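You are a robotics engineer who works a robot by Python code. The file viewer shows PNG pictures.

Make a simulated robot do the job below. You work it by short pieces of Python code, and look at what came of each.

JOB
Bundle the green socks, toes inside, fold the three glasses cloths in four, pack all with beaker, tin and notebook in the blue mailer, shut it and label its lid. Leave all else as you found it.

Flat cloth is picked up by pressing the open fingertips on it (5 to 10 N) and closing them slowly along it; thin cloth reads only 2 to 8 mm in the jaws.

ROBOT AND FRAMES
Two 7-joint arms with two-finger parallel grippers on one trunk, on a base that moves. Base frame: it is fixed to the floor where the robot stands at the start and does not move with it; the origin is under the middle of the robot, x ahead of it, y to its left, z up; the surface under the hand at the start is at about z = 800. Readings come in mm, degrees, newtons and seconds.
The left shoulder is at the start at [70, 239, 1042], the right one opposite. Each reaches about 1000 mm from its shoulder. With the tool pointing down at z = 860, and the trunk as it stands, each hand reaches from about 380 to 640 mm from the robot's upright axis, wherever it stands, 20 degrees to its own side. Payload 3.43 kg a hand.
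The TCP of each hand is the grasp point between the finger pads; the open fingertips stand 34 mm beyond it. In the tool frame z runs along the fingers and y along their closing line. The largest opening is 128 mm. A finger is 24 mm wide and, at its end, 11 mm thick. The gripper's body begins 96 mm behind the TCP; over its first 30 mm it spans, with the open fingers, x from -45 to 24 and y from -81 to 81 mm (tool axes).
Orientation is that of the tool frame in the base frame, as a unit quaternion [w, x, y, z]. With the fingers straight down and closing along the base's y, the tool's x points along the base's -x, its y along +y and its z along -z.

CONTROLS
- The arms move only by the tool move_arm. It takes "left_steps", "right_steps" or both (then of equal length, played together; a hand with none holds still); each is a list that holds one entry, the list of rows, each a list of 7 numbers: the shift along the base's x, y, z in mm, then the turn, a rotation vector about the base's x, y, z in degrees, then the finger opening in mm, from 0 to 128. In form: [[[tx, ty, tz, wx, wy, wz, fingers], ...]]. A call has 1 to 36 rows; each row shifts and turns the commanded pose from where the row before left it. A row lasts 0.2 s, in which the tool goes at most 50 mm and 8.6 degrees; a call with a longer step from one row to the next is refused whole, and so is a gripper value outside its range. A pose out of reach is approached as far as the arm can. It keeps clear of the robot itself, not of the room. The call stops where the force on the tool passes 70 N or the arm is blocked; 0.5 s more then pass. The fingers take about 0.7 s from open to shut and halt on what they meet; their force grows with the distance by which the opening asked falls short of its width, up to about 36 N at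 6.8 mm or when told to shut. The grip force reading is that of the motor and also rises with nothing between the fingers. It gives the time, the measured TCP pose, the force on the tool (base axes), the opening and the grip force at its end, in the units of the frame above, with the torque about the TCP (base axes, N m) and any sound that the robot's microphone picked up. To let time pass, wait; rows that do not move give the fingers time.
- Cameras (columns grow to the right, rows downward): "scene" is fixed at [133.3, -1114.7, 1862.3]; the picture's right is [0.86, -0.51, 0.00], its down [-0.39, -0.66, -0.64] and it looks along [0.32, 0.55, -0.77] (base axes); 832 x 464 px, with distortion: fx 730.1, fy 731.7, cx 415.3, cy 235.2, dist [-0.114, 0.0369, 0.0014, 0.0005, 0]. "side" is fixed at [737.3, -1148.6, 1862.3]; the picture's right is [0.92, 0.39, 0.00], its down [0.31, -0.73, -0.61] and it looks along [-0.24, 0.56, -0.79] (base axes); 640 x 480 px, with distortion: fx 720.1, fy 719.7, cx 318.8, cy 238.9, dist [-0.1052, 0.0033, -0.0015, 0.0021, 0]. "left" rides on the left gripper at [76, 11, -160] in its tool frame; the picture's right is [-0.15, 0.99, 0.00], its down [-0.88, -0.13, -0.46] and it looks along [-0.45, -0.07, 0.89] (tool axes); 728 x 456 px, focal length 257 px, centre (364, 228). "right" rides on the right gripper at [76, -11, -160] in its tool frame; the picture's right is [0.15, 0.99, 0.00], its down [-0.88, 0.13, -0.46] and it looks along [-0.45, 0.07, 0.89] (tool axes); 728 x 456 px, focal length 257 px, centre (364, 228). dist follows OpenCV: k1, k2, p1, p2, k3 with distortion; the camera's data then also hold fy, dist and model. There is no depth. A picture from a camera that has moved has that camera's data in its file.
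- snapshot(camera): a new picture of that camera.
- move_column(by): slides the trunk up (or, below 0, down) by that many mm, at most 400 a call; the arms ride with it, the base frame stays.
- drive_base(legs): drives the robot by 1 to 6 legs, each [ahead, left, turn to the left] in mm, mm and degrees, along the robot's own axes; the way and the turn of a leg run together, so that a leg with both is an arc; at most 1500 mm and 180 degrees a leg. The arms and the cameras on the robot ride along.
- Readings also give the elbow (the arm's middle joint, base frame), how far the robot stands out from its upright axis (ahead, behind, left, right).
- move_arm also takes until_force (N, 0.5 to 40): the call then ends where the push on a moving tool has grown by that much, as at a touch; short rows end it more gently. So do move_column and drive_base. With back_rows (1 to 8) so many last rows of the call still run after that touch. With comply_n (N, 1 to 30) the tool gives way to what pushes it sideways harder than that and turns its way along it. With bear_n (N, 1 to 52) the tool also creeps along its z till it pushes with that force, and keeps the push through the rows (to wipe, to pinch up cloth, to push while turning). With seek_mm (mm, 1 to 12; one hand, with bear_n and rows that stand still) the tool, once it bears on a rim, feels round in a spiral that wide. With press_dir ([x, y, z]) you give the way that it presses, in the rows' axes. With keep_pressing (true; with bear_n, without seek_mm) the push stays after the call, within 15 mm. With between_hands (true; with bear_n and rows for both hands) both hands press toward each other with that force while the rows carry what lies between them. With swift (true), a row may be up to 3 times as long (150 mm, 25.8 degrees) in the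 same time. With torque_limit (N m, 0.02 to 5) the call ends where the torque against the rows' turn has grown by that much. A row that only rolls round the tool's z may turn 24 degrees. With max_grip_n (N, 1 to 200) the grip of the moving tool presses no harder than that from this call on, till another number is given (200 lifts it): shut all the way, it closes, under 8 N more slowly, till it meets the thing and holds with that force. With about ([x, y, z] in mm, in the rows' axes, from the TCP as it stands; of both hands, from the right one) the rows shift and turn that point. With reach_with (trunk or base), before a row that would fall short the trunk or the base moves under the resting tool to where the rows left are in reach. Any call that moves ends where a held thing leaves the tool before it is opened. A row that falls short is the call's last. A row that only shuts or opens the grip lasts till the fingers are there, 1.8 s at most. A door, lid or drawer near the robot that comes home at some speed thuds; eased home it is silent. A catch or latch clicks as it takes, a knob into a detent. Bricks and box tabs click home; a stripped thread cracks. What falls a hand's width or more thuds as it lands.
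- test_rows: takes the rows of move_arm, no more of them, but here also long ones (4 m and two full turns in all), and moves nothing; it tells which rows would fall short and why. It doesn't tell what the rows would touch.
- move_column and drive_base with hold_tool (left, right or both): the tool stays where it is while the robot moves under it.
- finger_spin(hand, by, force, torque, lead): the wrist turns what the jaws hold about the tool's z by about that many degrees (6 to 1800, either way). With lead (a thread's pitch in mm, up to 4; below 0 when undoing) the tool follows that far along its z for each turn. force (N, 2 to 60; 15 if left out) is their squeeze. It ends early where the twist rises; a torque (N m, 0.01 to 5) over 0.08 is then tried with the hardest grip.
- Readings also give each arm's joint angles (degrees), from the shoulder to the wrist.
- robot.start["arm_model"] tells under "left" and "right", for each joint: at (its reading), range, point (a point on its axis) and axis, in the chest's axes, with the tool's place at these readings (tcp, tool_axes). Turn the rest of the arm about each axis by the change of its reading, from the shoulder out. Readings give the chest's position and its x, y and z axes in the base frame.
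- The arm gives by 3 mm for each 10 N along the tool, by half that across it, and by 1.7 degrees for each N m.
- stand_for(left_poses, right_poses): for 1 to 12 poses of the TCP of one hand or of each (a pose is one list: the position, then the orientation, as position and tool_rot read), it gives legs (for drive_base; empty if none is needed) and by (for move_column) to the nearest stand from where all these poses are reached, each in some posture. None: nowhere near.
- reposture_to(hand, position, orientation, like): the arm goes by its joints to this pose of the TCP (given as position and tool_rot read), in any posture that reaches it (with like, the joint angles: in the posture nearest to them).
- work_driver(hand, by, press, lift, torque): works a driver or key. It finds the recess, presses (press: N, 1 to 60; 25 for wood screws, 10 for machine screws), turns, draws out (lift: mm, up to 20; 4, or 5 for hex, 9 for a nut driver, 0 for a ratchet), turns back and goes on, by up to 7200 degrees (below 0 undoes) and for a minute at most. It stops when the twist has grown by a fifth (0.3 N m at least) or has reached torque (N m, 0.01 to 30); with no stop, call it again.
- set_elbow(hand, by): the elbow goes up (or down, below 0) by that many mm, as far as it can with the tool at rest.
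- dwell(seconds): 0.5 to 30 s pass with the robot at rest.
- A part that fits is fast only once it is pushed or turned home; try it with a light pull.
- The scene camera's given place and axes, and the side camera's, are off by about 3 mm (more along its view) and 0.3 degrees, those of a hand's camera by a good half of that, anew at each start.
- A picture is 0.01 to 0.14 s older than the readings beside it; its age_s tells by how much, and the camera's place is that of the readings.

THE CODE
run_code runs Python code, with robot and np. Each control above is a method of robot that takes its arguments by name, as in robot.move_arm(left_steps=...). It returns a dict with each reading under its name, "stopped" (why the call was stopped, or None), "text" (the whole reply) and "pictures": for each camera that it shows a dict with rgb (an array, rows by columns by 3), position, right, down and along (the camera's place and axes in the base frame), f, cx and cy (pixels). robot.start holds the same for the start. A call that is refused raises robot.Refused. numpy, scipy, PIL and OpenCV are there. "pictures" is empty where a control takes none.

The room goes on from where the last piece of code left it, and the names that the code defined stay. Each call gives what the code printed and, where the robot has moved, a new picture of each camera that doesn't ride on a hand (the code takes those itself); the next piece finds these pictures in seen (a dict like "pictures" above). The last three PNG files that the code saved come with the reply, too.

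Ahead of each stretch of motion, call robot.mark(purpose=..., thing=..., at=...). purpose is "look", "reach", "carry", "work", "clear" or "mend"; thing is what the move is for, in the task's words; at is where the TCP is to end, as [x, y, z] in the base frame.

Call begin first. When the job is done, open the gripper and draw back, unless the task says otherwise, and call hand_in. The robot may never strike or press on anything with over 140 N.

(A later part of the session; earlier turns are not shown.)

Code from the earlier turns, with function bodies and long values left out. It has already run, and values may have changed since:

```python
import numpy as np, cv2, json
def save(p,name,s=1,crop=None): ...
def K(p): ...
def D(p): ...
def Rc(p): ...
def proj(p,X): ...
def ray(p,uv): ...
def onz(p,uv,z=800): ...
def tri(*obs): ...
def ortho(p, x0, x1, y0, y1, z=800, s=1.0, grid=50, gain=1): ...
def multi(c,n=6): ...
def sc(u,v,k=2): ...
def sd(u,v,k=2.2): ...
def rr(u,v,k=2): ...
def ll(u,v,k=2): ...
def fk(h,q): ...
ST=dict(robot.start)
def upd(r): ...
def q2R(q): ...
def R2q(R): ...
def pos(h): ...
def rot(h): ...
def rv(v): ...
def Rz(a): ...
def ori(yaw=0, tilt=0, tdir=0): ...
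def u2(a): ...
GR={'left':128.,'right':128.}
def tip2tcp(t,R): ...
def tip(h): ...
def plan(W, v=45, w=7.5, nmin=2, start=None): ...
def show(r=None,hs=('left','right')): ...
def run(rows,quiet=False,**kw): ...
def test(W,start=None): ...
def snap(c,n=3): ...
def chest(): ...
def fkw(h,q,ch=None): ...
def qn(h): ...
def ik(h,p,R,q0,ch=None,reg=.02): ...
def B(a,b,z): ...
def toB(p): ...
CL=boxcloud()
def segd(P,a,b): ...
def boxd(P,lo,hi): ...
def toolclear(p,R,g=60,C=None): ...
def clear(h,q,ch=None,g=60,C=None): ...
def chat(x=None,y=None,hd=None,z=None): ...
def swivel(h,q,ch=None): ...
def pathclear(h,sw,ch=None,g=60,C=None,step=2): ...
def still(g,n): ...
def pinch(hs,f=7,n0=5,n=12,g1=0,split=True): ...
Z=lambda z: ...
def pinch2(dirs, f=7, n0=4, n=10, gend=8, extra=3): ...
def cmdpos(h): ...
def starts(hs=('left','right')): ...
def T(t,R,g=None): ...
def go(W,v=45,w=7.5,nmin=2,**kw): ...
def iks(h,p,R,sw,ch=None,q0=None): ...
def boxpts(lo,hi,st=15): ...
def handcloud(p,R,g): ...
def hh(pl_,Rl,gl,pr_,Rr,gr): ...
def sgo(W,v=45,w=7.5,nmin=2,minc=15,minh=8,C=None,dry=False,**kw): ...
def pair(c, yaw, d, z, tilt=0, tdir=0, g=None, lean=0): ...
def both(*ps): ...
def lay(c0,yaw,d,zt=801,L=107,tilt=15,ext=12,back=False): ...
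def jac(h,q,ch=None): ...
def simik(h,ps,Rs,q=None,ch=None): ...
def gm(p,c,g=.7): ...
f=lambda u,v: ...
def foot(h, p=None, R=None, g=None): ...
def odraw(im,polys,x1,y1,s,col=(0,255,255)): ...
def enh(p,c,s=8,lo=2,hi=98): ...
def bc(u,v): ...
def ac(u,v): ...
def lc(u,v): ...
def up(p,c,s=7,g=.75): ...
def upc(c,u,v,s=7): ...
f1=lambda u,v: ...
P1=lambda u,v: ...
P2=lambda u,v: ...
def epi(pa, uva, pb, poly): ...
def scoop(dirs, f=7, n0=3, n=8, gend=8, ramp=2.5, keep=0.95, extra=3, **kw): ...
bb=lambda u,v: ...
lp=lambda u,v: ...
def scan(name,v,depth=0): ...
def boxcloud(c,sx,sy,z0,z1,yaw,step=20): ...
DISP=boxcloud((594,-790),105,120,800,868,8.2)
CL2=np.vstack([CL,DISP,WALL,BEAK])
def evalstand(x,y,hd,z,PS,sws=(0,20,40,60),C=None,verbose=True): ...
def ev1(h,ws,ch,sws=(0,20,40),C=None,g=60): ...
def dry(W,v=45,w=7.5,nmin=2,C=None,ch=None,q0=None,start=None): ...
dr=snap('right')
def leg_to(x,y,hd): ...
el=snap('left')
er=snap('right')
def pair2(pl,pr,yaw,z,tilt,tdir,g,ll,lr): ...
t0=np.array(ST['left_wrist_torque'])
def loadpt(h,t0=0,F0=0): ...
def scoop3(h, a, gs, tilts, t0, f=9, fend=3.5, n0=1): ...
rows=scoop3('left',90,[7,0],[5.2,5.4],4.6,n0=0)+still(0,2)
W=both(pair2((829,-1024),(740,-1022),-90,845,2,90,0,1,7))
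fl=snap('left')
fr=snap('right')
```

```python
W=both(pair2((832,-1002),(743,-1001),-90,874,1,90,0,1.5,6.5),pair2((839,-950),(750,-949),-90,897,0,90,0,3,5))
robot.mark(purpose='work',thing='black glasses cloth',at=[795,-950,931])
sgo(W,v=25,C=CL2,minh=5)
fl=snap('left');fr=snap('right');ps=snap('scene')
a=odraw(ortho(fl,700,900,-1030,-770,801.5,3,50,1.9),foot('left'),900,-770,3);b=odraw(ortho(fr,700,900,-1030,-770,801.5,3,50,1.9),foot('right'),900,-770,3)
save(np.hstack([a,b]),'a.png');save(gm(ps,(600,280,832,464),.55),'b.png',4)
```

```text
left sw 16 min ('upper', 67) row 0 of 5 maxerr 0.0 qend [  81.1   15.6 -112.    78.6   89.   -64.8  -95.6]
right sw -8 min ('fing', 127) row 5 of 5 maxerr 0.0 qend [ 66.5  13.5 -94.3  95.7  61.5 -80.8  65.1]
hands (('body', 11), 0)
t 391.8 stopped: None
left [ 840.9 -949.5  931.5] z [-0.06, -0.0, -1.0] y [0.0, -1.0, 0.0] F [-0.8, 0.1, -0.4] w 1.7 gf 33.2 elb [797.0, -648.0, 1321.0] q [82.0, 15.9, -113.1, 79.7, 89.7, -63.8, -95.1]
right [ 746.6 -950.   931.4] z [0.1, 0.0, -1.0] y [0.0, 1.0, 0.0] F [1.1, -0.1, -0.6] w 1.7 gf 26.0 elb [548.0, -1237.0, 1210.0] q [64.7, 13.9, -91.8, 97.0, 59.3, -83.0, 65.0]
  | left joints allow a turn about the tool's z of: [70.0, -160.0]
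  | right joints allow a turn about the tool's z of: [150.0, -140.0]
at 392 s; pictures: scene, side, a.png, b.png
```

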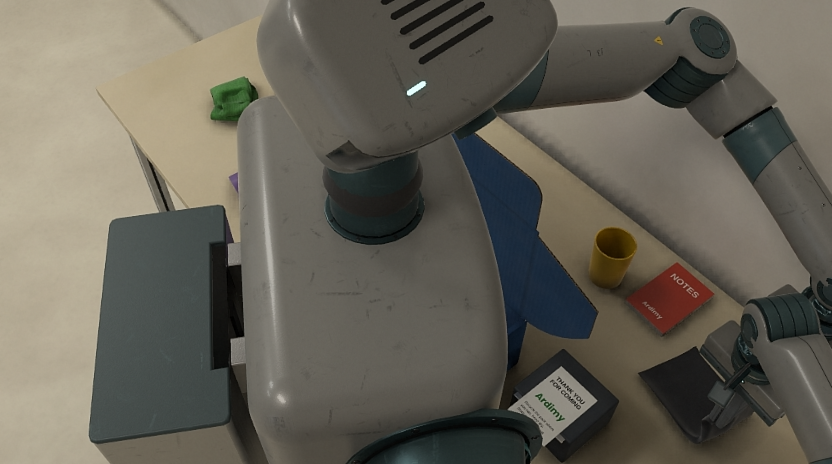

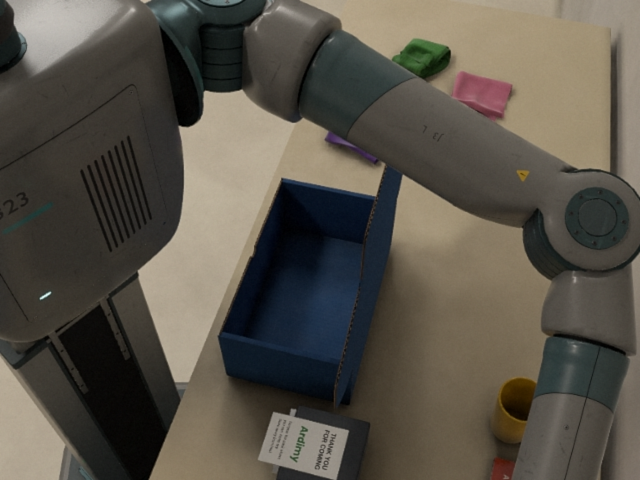

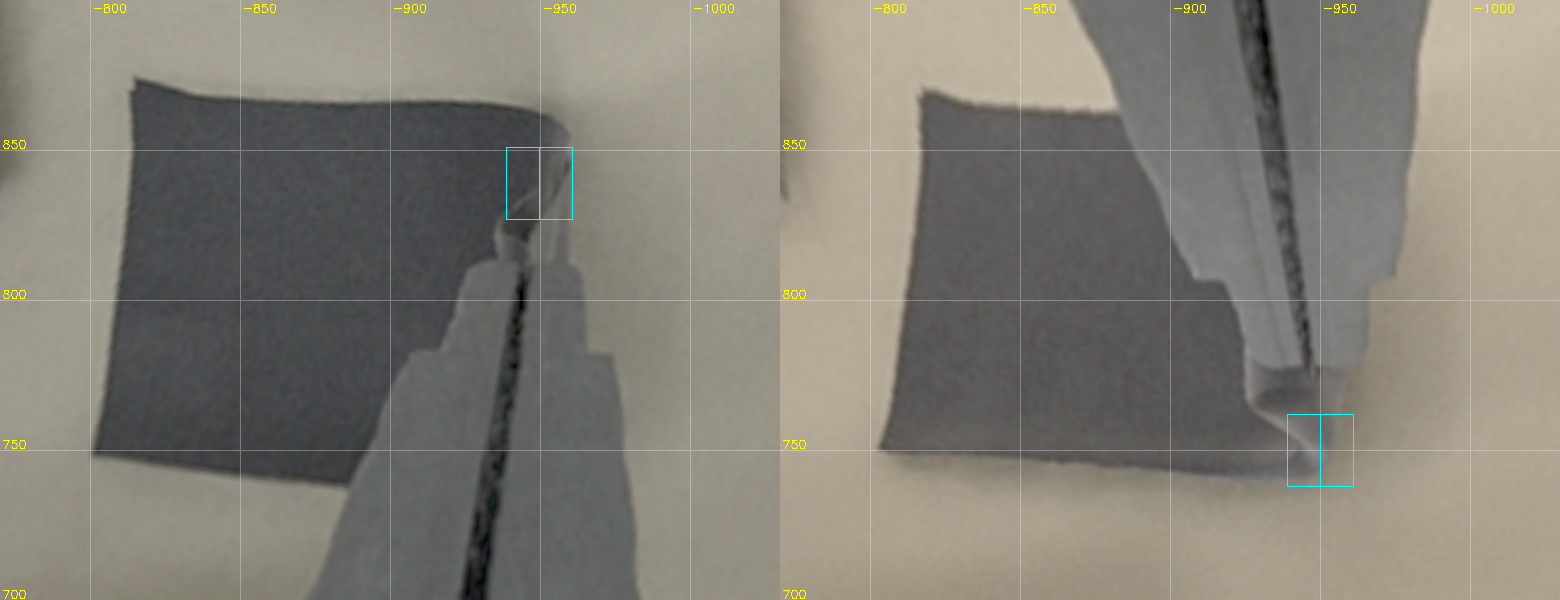

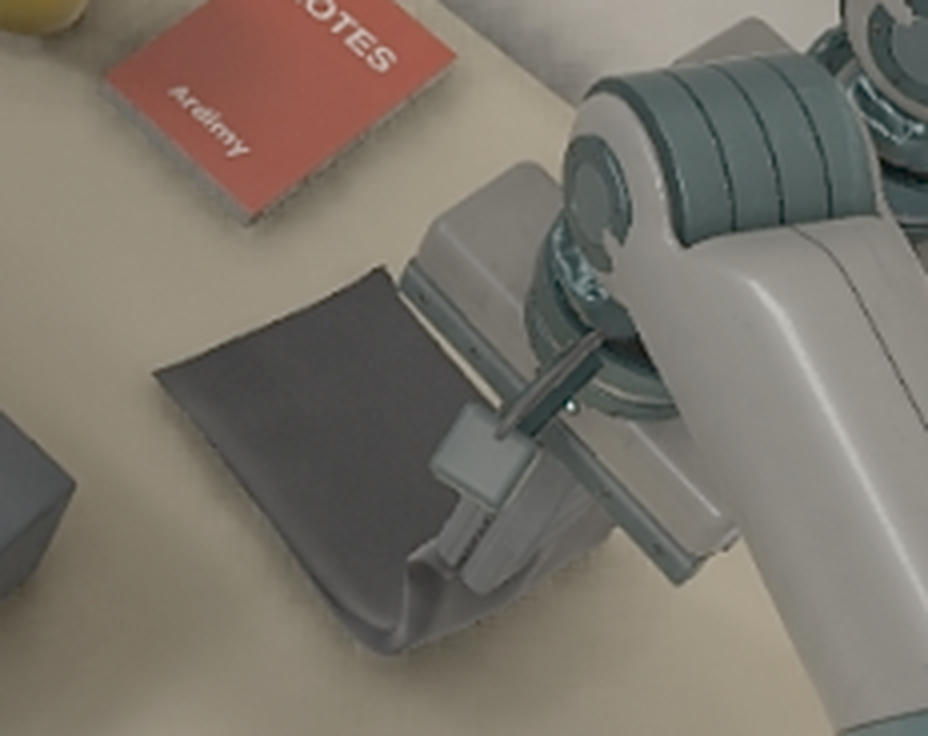

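```python
W=both(pair2((846,-895),(756,-890),-93,882,6,-93,0,4,4),pair2((851,-855),(762,-846),-95,845,12,-95,0,4,4),pair2((854,-831),(765,-820),-96,814,16,-96,0,4,4))
robot.mark(purpose='work',thing='black glasses cloth',at=[810,-816,847])
sgo(W,v=24,C=CL2,minh=5)
fl=snap('left');fr=snap('right');ps=snap('scene')
a=odraw(ortho(fl,700,900,-1000,-760,803,3,50,1.9),foot('left'),900,-760,3);b=odraw(ortho(fr,700,900,-1000,-760,803,3,50,1.9),foot('right'),900,-760,3)
save(np.hstack([a,b]),'a.png');save(gm(ps,(600,280,832,464),.55),'b.png',4)
```

```text
left sw 17 min ('cam', 27) row 9 of 9 maxerr 0.0 qend [  70.7   35.6 -110.2   83.7   88.6  -45.1 -119.5]
right sw -11 min ('cam', 46) row 6 of 9 maxerr 0.0 qend [  59.6  -15.7 -102.8   62.    56.1  -87.5   71.4]
hands (('body', 12), 4)
t 394.1 stopped: None
left [ 857.5 -822.4  846.2] z [-0.09, -0.26, -0.96] y [-0.1, -0.96, 0.27] F [-1.3, -0.6, -0.5] w 1.7 gf 33.2 elb [778.0, -498.0, 1267.0] q [72.1, 35.4, -112.2, 84.5, 88.8, -43.7, -118.3]
right [ 763.9 -809.1  846.3] z [0.04, -0.28, -0.96] y [0.1, 0.96, -0.27] F [0.9, -0.7, 1.2] w 1.7 gf 26.4 elb [583.0, -1020.0, 1175.0] q [58.5, -15.5, -100.7, 62.2, 54.0, -89.1, 70.9]
  | left joints allow a turn about the tool's z of: [50.0, -160.0]
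  | right joints allow a turn about the tool's z of: [110.0, -140.0]
at 394 s; pictures: scene, side, a.png, b.png
```

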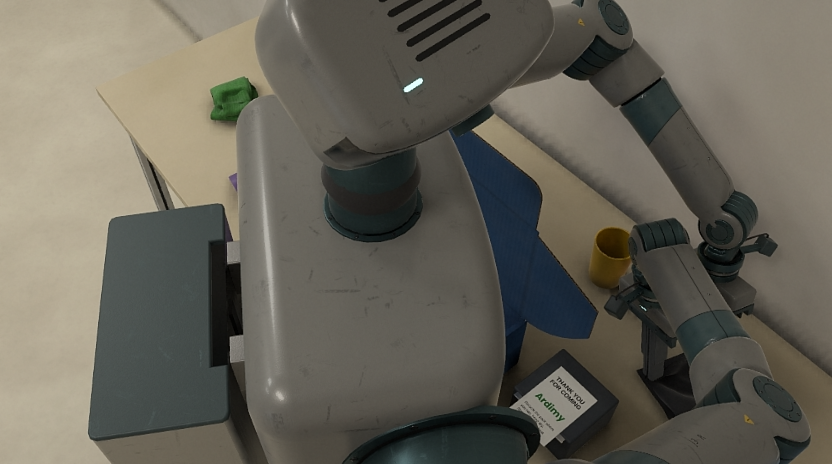

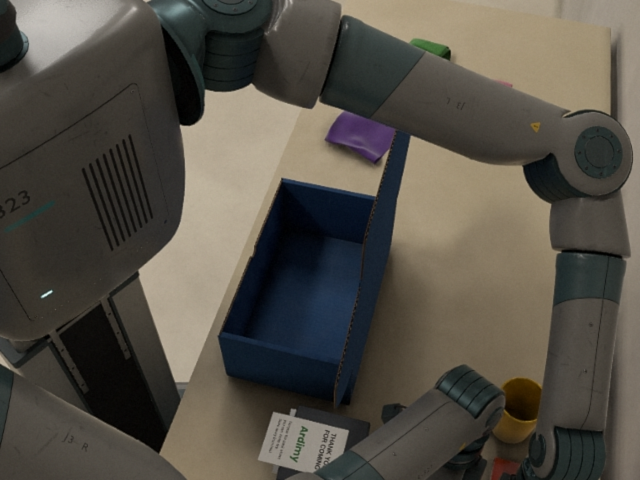

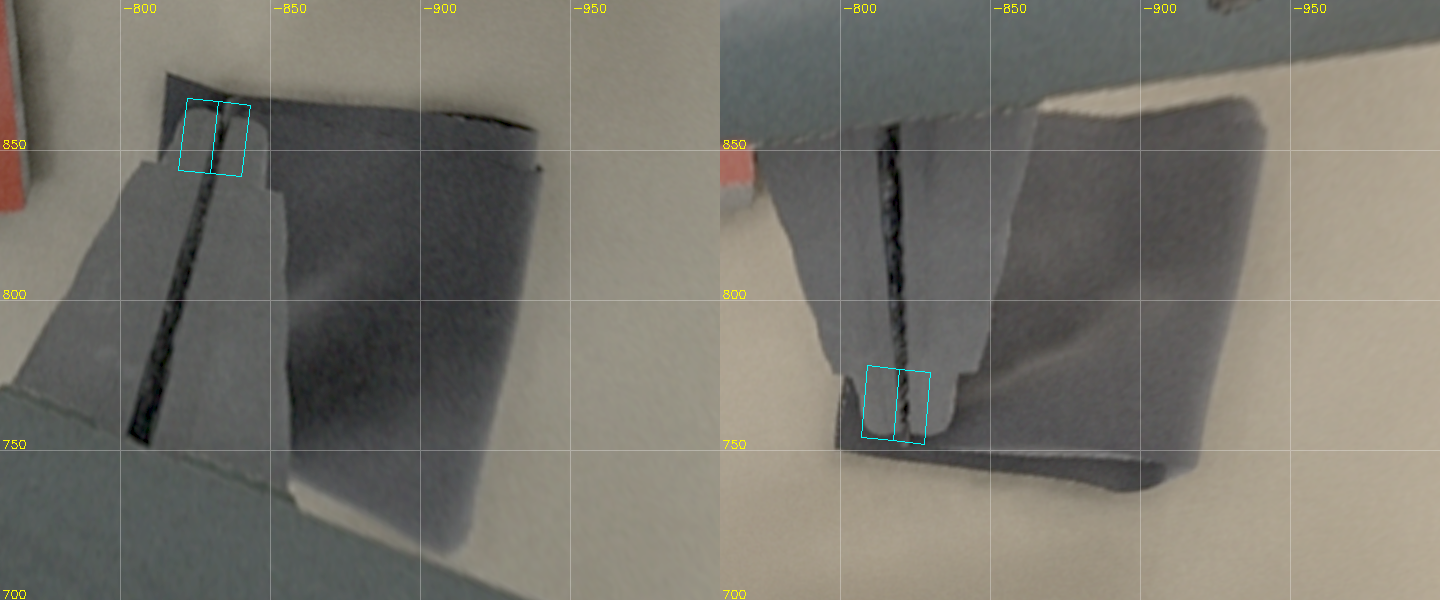

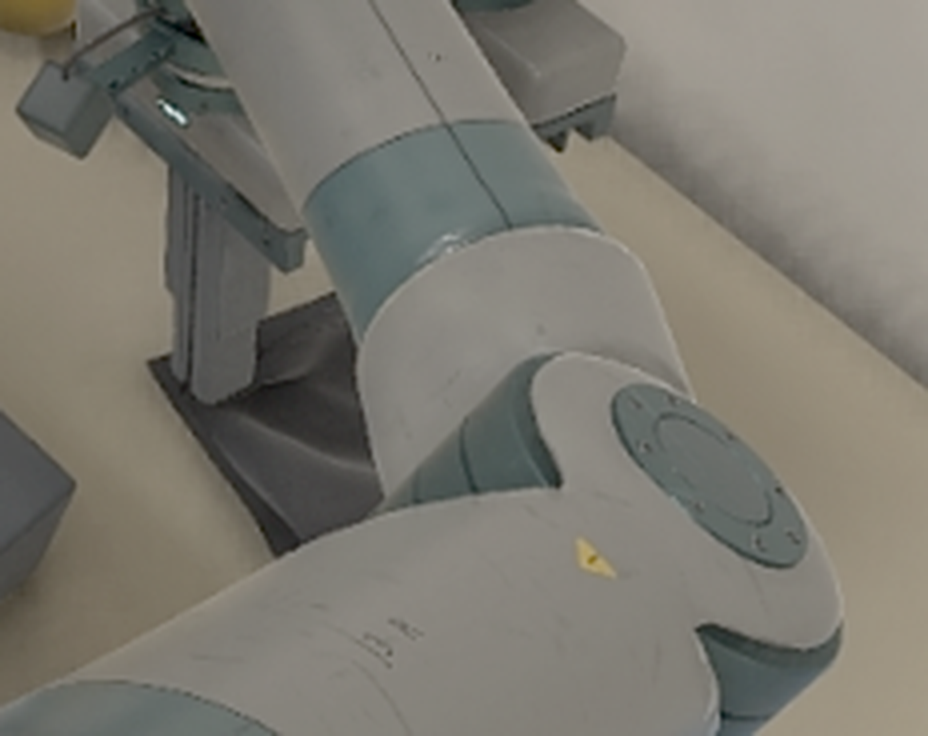

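```python
W=both(pair2((855,-817),(766,-806),-96,816,11,-96,30,4,4),pair2((856,-814),(765,-803),-96,835,8,-96,34,4,4),pair2((858,-830),(760,-822),-95,875,0,-96,36,3,3))
robot.mark(purpose='clear',thing='black glasses cloth',at=[810,-826,909])
sgo(W,v=18,C=CL2,minh=5)
fl=snap('left');fr=snap('right');ps=snap('scene')
a=odraw(ortho(fl,700,900,-1000,-760,803,3,50,1.9),foot('left'),900,-760,3);b=odraw(ortho(fr,700,900,-1000,-760,803,3,50,1.9),foot('right'),900,-760,3)
save(np.hstack([a,b]),'a.png');save(np.hstack([up(fl,(300,100,520,300),3.8,.45),up(fr,(210,100,430,300),3.8,.45)]),'b.png');save(gm(ps,(600,280,832,464),.55),'c.png',4)
```

```text
left sw 18 min ('cam', 27) row 2 of 6 maxerr 0.0 qend [  80.4   29.2 -114.2   87.4   85.   -61.9 -104.2]
right sw -14 min ('cam', 46) row 2 of 6 maxerr 0.0 qend [ 63.3  -2.8 -94.7  82.   61.  -82.4  72.7]
hands (('body', 11), 0)
t 396.6 stopped: None
left [ 859.9 -830.8  908.2] z [-0.05, 0.0, -1.0] y [-0.09, -1.0, 0.0] F [-0.4, 0.0, -0.5] w 35.5 gf 0.0 elb [799.0, -550.0, 1322.0] q [81.9, 29.0, -116.7, 88.1, 86.1, -59.9, -103.9]
right [ 757.8 -822.4  908.9] z [0.05, -0.01, -1.0] y [0.09, 1.0, -0.01] F [0.4, 0.3, -1.0] w 35.3 gf 0.0 elb [583.0, -1116.0, 1188.0] q [61.6, -3.0, -92.3, 82.2, 58.9, -85.1, 72.1]
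  | left joints allow a turn about the tool's z of: [60.0, -160.0]
  | right joints allow a turn about the tool's z of: [130.0, -140.0]
at 397 s; pictures: scene, side, a.png, b.png, c.png
```

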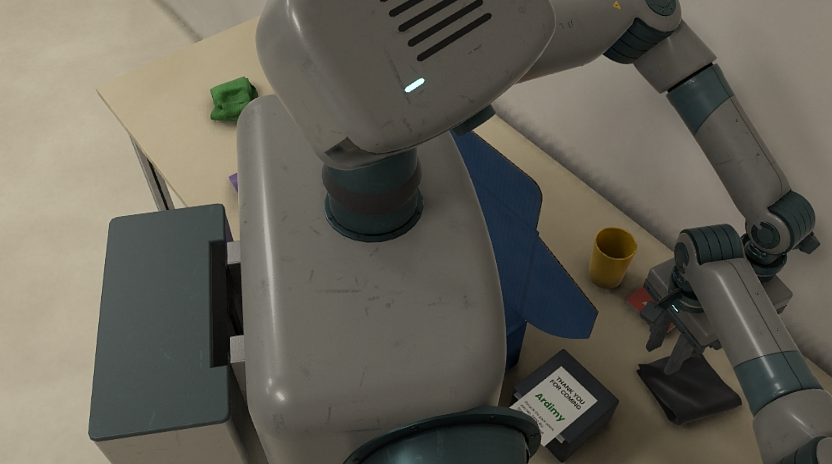

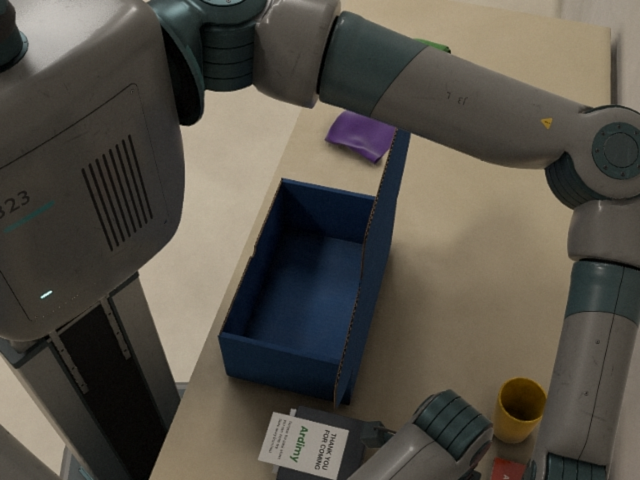

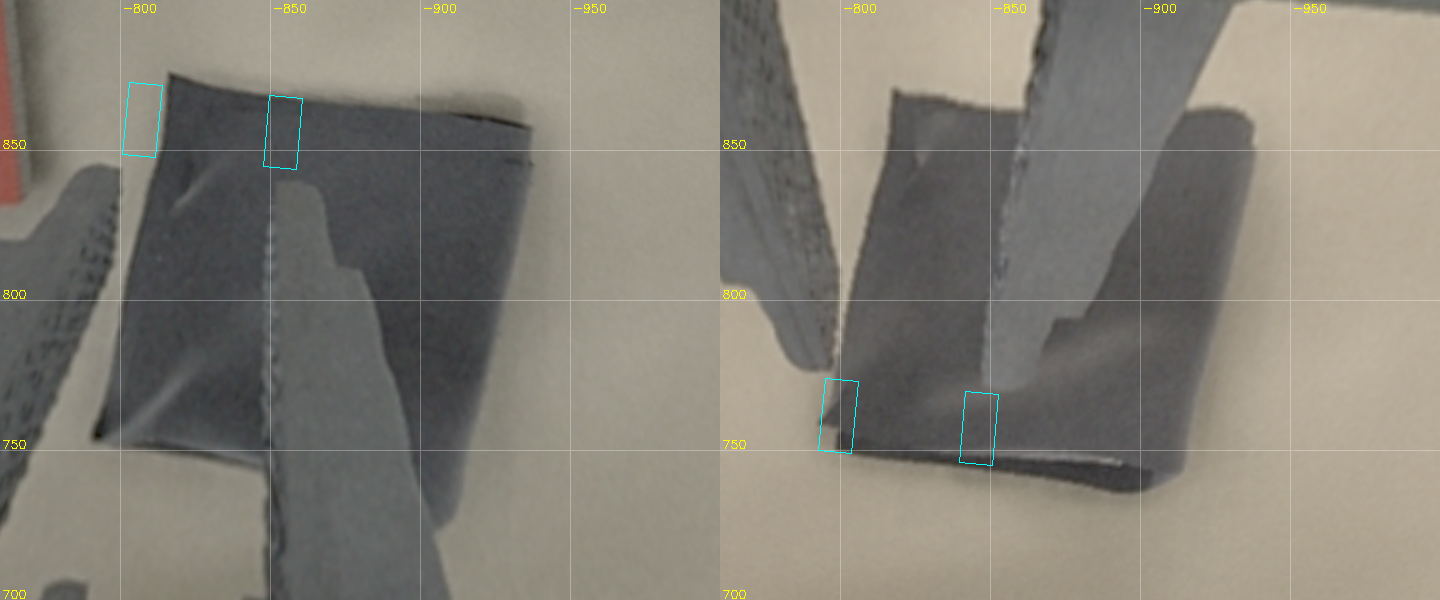

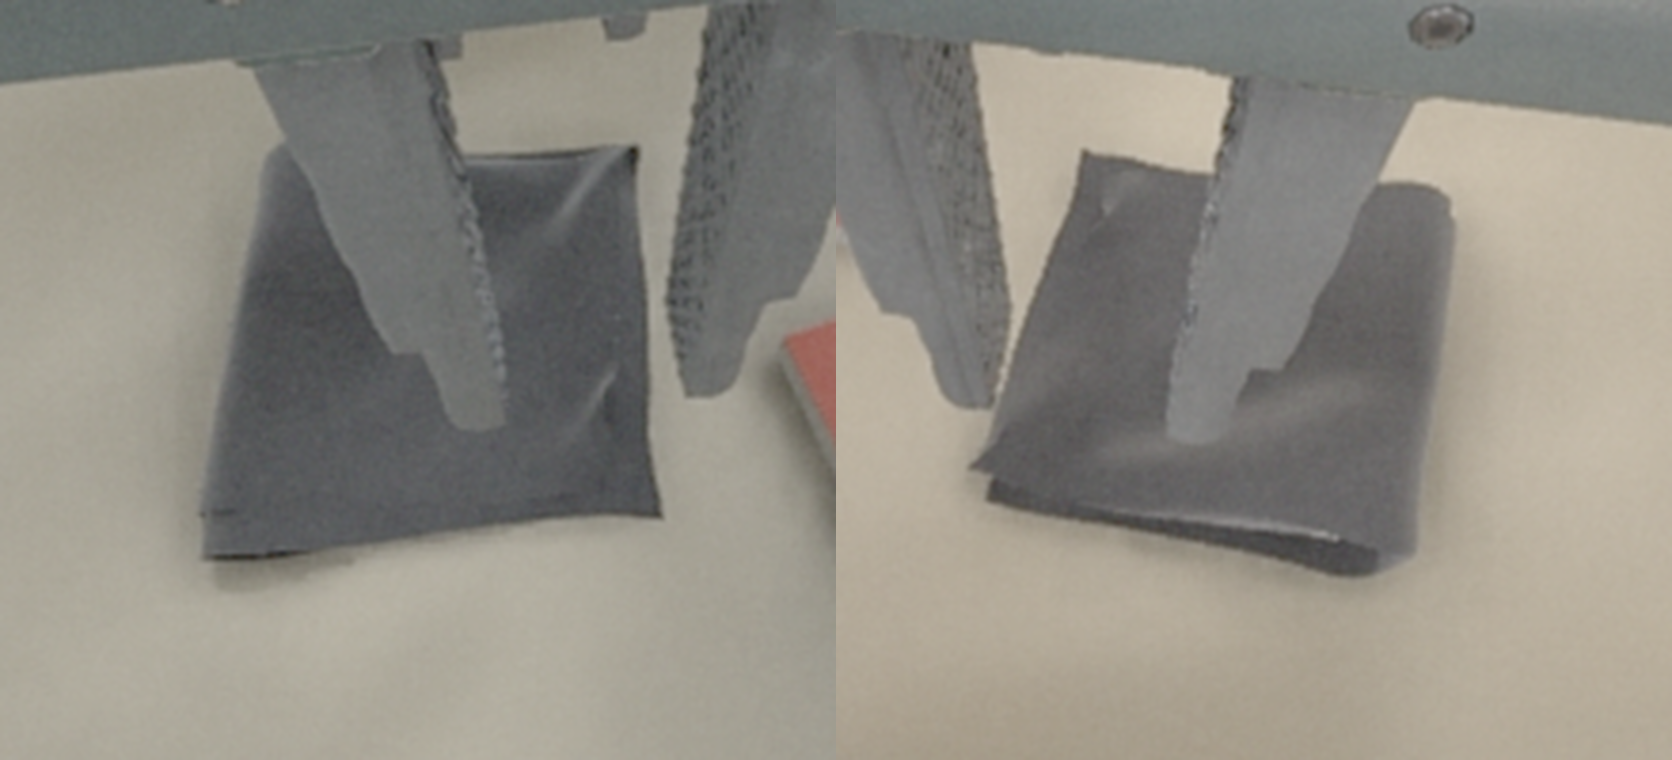

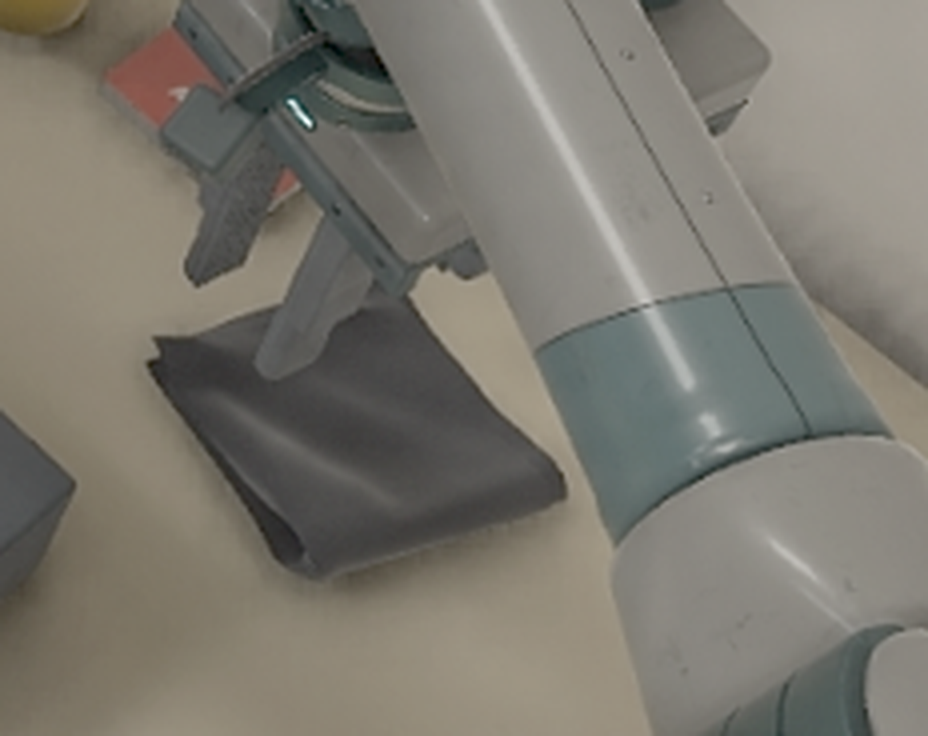

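```python
def zoom(p,c,s=8,g=.8,step=10):
    im=cv2.resize(gm(p,c,g).astype(np.uint8),None,fx=s,fy=s,interpolation=cv2.INTER_LANCZOS4)
    for x in range((c[0]//step+1)*step,c[2],step):
        X=int((x-c[0]+.5)*s);cv2.line(im,(X,0),(X,8),(255,255,0),1);cv2.putText(im,str(x),(X-12,20),0,.4,(255,255,0),1)
    for y in range((c[1]//step+1)*step,c[3],step):
        Y=int((y-c[1]+.5)*s);cv2.line(im,(0,Y),(8,Y),(255,255,0),1);cv2.putText(im,str(y),(10,Y+4),0,.4,(255,255,0),1)
    return im
print('nb')
for a,b in [((318.5,50.3),(387.5,107)),((312.5,98),(386,58.5)),((248,31),(452,101.5)),((247,82),(454,52.5))]:
    print(tri((dr,a),(el,b)))
print('tin')
for a,b in [((259.5,201.5),(451.5,193.5)),((273.5,190),(446,161.5)),((294,214),(468,158)),((281,222.5),(471.5,188.5))]:
    pass
save(np.hstack([zoom(el,(245,175,305,235),12),zoom(er,(430,145,490,205),12)]),'a.png')
save(np.hstack([zoom(dr,(235,20,335,160),6),zoom(el,(365,0,465,140),6)]),'b.png')
save(np.hstack([ortho(fl,780,1020,-800,-560,812,3,50,1.3),ortho(dr,780,1020,-800,-560,812,3,50,1.3)]),'c.png')
```

```text
nb
(array([ 836.8, -770.8,  806.2]), [1.3, 1.2])
(array([ 828.2, -681.7,  805.6]), [1.7, 2.0])
(array([ 986.1, -757.6,  780. ]), [0.9, 0.9])
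(array([ 970. , -666.4,  795.6]), [0.7, 0.9])
tin
at 397 s; pictures: a.png, b.png, c.png
```

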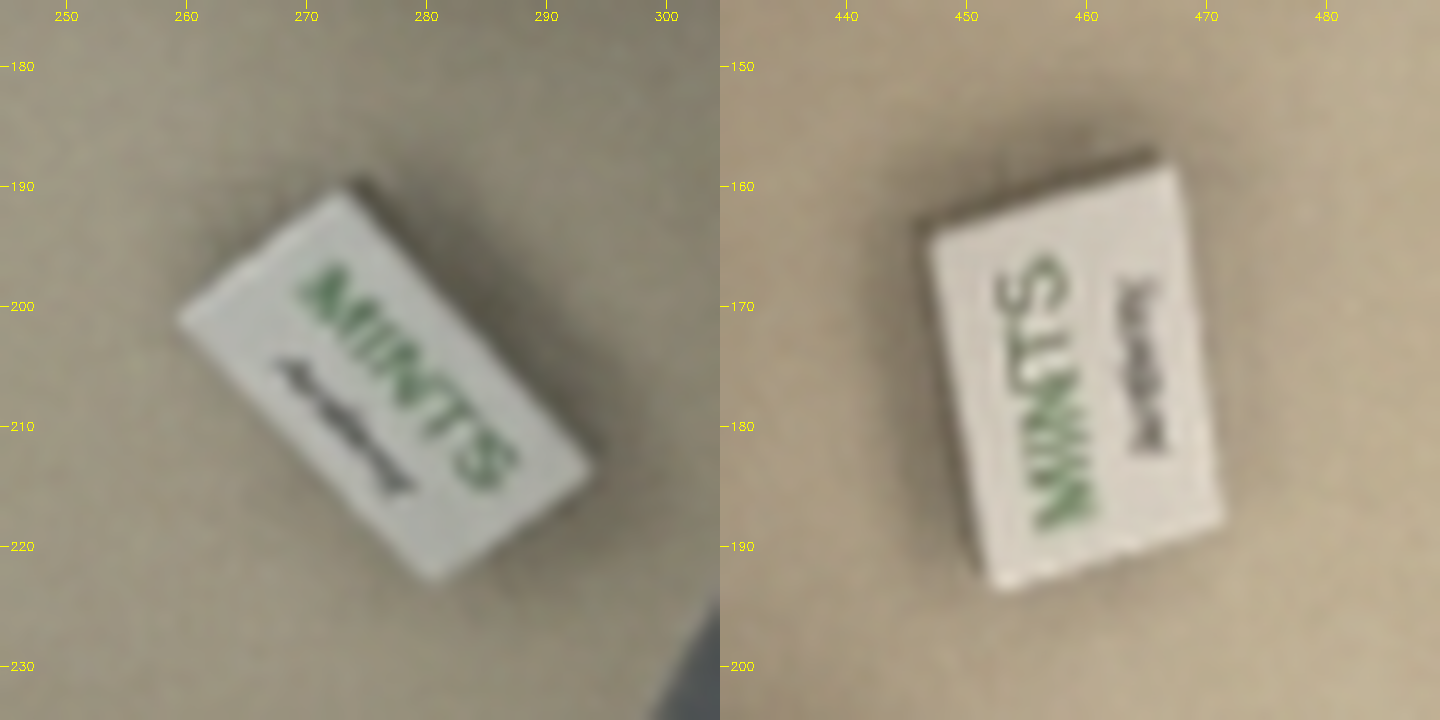

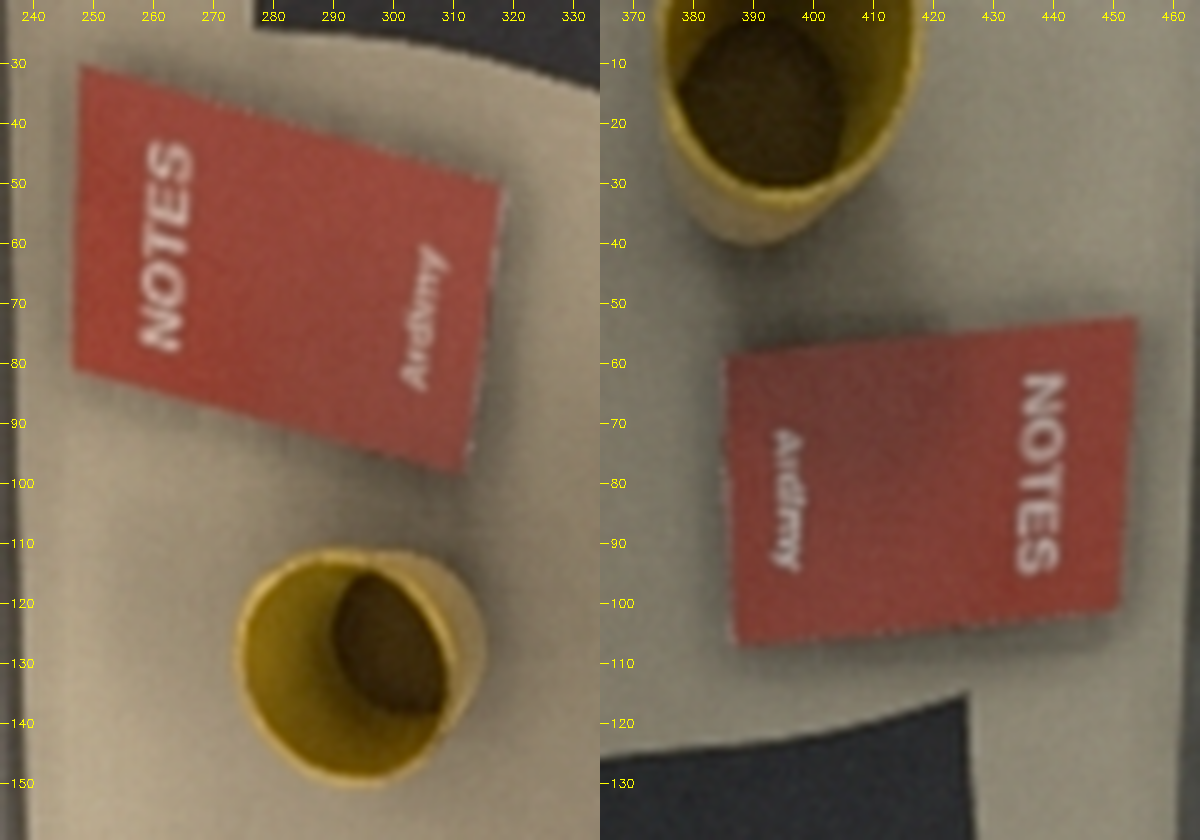

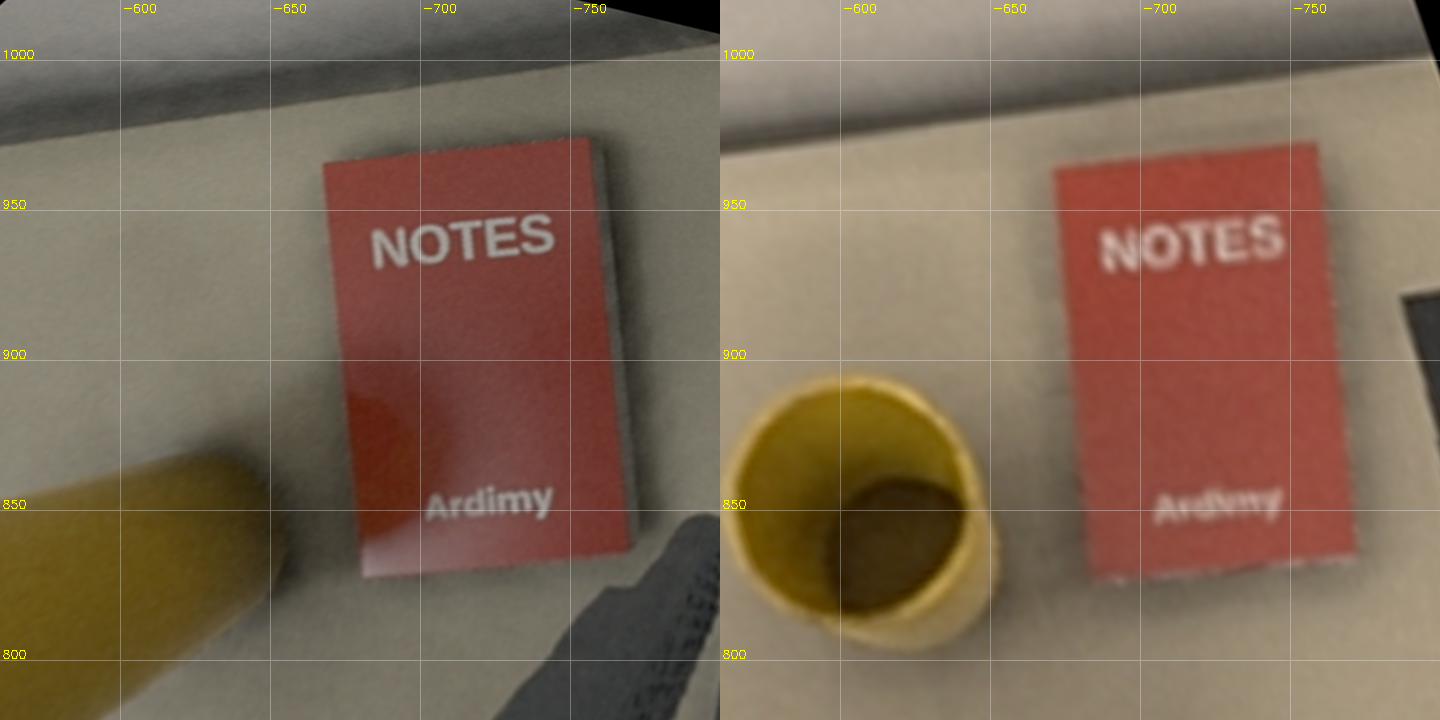

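```python
WALL=np.array([[822+.1405*(505-y)+8,y,z] for y in np.arange(-1300,-400,30) for z in np.arange(830,1400,30)])
BEAK=np.array([[838+37*np.cos(a),-619+37*np.sin(a),z] for a in np.linspace(0,6.28,24) for z in (886,860)])
CL2=np.vstack([CL,DISP,WALL,BEAK])
Rn=ori(-174.7,5,5.3);Rk=ori(-12,2,78)
W={'left':[T((885,-760,868),ori(-178,2,5),80),T((894,-720.5,840),Rn,104),T((894,-719.6,822),Rn,104)],
   'right':[T((775,-880,868),ori(-8,0,0),36),T((800,-914,845),Rk,36),T((802,-915,828),Rk,36)]}
dry(W,C=CL2,v=30)
robot.mark(purpose='reach',thing='notebook and black glasses cloth',at=[891,-720,837])
sgo(W,v=30,C=CL2,minc=7,minh=5)
fl=snap('left');fr=snap('right')
a=odraw(ortho(fl,780,1020,-800,-580,810,3,50,1.3),foot('left'),1020,-580,3);b=odraw(ortho(fr,680,920,-1000,-780,810,3,50,1.9),foot('right'),920,-780,3)
save(np.hstack([a,b]),'a.png');save(fl,'b.png',2)
```

```text
left N 6 min (('fing', 8), 6) sw 21->26 qend [  79.   39. -121.   91.   72.  -52.  -92.] margin [87. 52. 26. 51. 78. 55. 68.]
right N 6 min (('cam', 46), 0) sw -17->-16 qend [ 60.   3. -89.  71.  62. -78.  62.] margin [108.  20.  55.  62. 101.  30. 100.]
left sw 21 min ('fing', 10) row 6 of 6 maxerr 0.0 qend [  74.4   40.5 -114.3   90.2   69.5  -55.9  -94.4]
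right sw -17 min ('cam', 48) row 0 of 6 maxerr 0.0 qend [ 59.    3.2 -88.2  70.8  61.5 -78.2  61.4]
hands (('body', 6), 2)
t 398.3 stopped: None
left [ 890.7 -719.7  856.1] z [0.09, 0.01, -1.0] y [0.09, -1.0, 0.0] F [-0.2, 0.2, 0.8] w 104.4 gf 0.2 elb [781.0, -470.0, 1305.0] q [78.6, 39.5, -121.1, 91.2, 71.2, -51.8, -92.5]
right [ 802.1 -916.5  861.6] z [0.01, 0.03, -1.0] y [0.21, 0.98, 0.03] F [1.0, -0.1, -0.3] w 35.3 gf 0.0 elb [563.0, -1159.0, 1173.0] q [59.5, 3.3, -88.8, 71.7, 61.4, -78.3, 62.3]
  | left joints allow a turn about the tool's z of: [80.0, -280.0]
  | right joints allow a turn about the tool's z of: [140.0, -240.0]
at 398 s; pictures: scene, side, a.png, b.png
```

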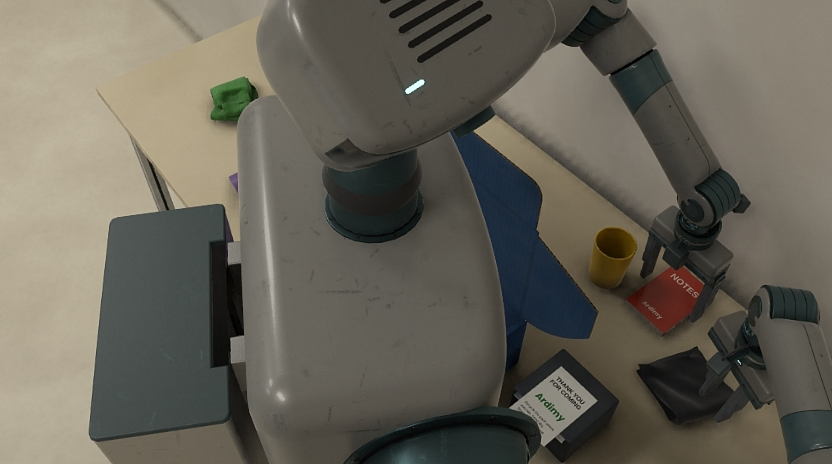

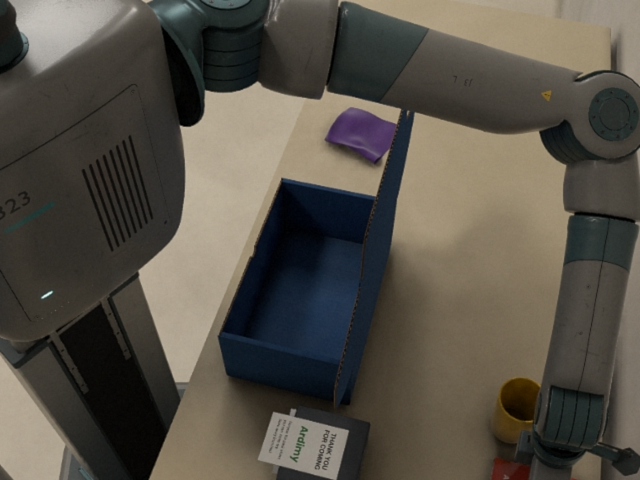

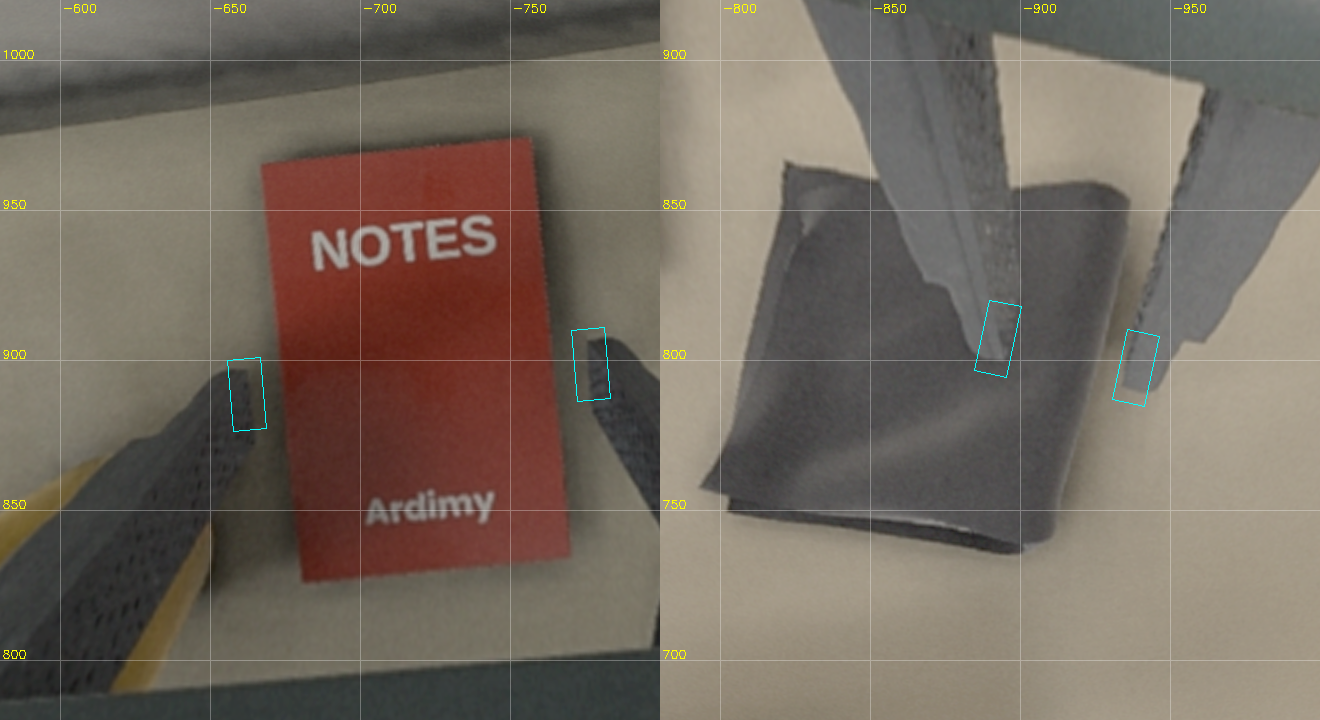

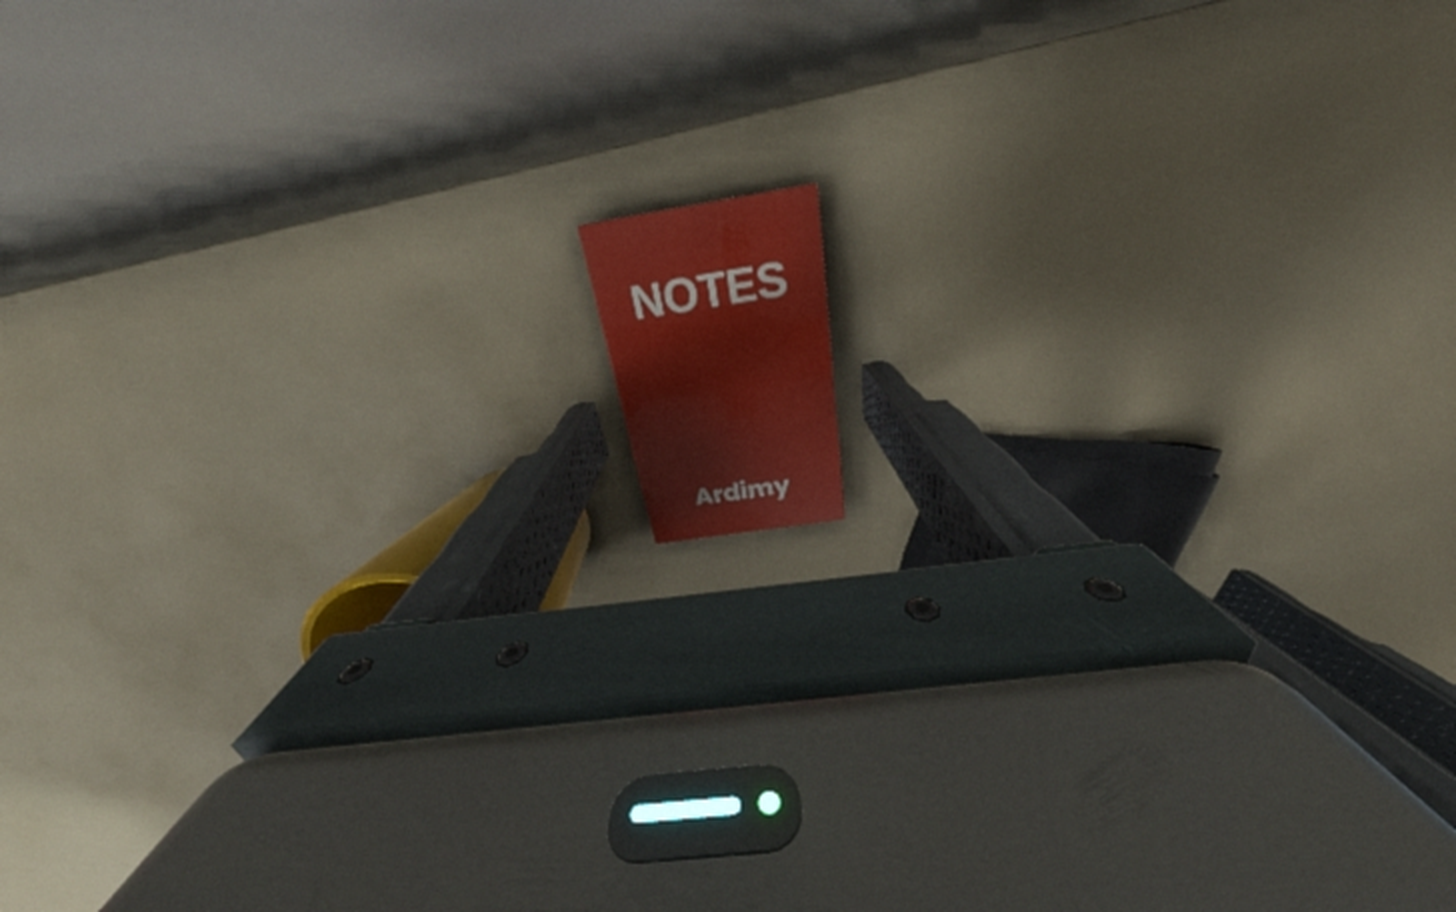

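```python
W={'left':[T((897,-718.8,803),Rn,100)],'right':[T((802,-913.5,807),Rk,36)]}
sgo(W,v=12,C=CL2,minc=5,minh=5,quiet=True)
robot.mark(purpose='work',thing='notebook',at=[894,-719,837])
r=run({'left':still(0,1)+still(0,3)},max_grip_n=16)
robot.mark(purpose='work',thing='black glasses cloth',at=[805,-900,837])
rows=scoop3('right',78,[32,28,24,20,16,12],[2.2,2.4,2.7,3,3.4,3.8],2,n0=4)
r=run({'right':rows},bear_n=6)
r=run({'right':scoop3('right',78,[7,0],[4,4],3.8,n0=0)+still(0,2)},bear_n=2.5)
fr=snap('right');save(up(fr,(230,90,470,300),4,.5),'a.png')
```

```text
left sw 26 min ('fing', 10) row 0 of 3 maxerr 0.0 qend [  76.1   38.1 -120.3   87.4   71.5  -50.8  -93.9]
right sw -16 min ('cam', 133) row 3 of 3 maxerr 0.0 qend [ 58.1   2.3 -89.5  68.   61.3 -75.9  60.4]
hands (('body', 39), 0)
t 400.9 stopped: None
left [ 894.5 -719.1  837.1] z [0.09, 0.01, -1.0] y [0.09, -1.0, -0.0] F [0.8, -0.1, 0.6] w 89.7 gf 13.8 elb [780.0, -478.0, 1293.0] q [76.5, 38.2, -120.9, 87.7, 71.5, -50.6, -93.4]
  | left_mean force: [-0.13, 0.15, 0.39]
  | right_mean force: [0.6, 0.03, -0.1]
  | left joints allow a turn about the tool's z of: [80.0, -280.0]
t 403.3 stopped: None
right [ 803.5 -905.4  835.3] z [0.02, 0.06, -1.0] y [0.2, 0.98, 0.07] F [0.6, -1.9, 5.7] w 12.2 gf 4.6 elb [559.0, -1146.0, 1162.0] q [57.6, 1.8, -89.6, 67.4, 61.3, -74.0, 60.2]
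  | right joints allow a turn about the tool's z of: [140.0, -230.0]
t 404.2 stopped: None
right [ 804.9 -900.   835.6] z [0.02, 0.07, -1.0] y [0.21, 0.98, 0.07] F [0.2, -1.2, 3.3] w 9.7 gf 35.0 elb [560.0, -1142.0, 1162.0] q [57.4, 1.3, -89.3, 66.9, 61.5, -73.8, 60.1]
  | left_mean force: [-0.59, 0.64, 0.78]
  | right_mean force: [0.3, -1.15, 3.26]
  | right joints allow a turn about the tool's z of: [140.0, -230.0]
at 404 s; pictures: scene, side, a.png
```

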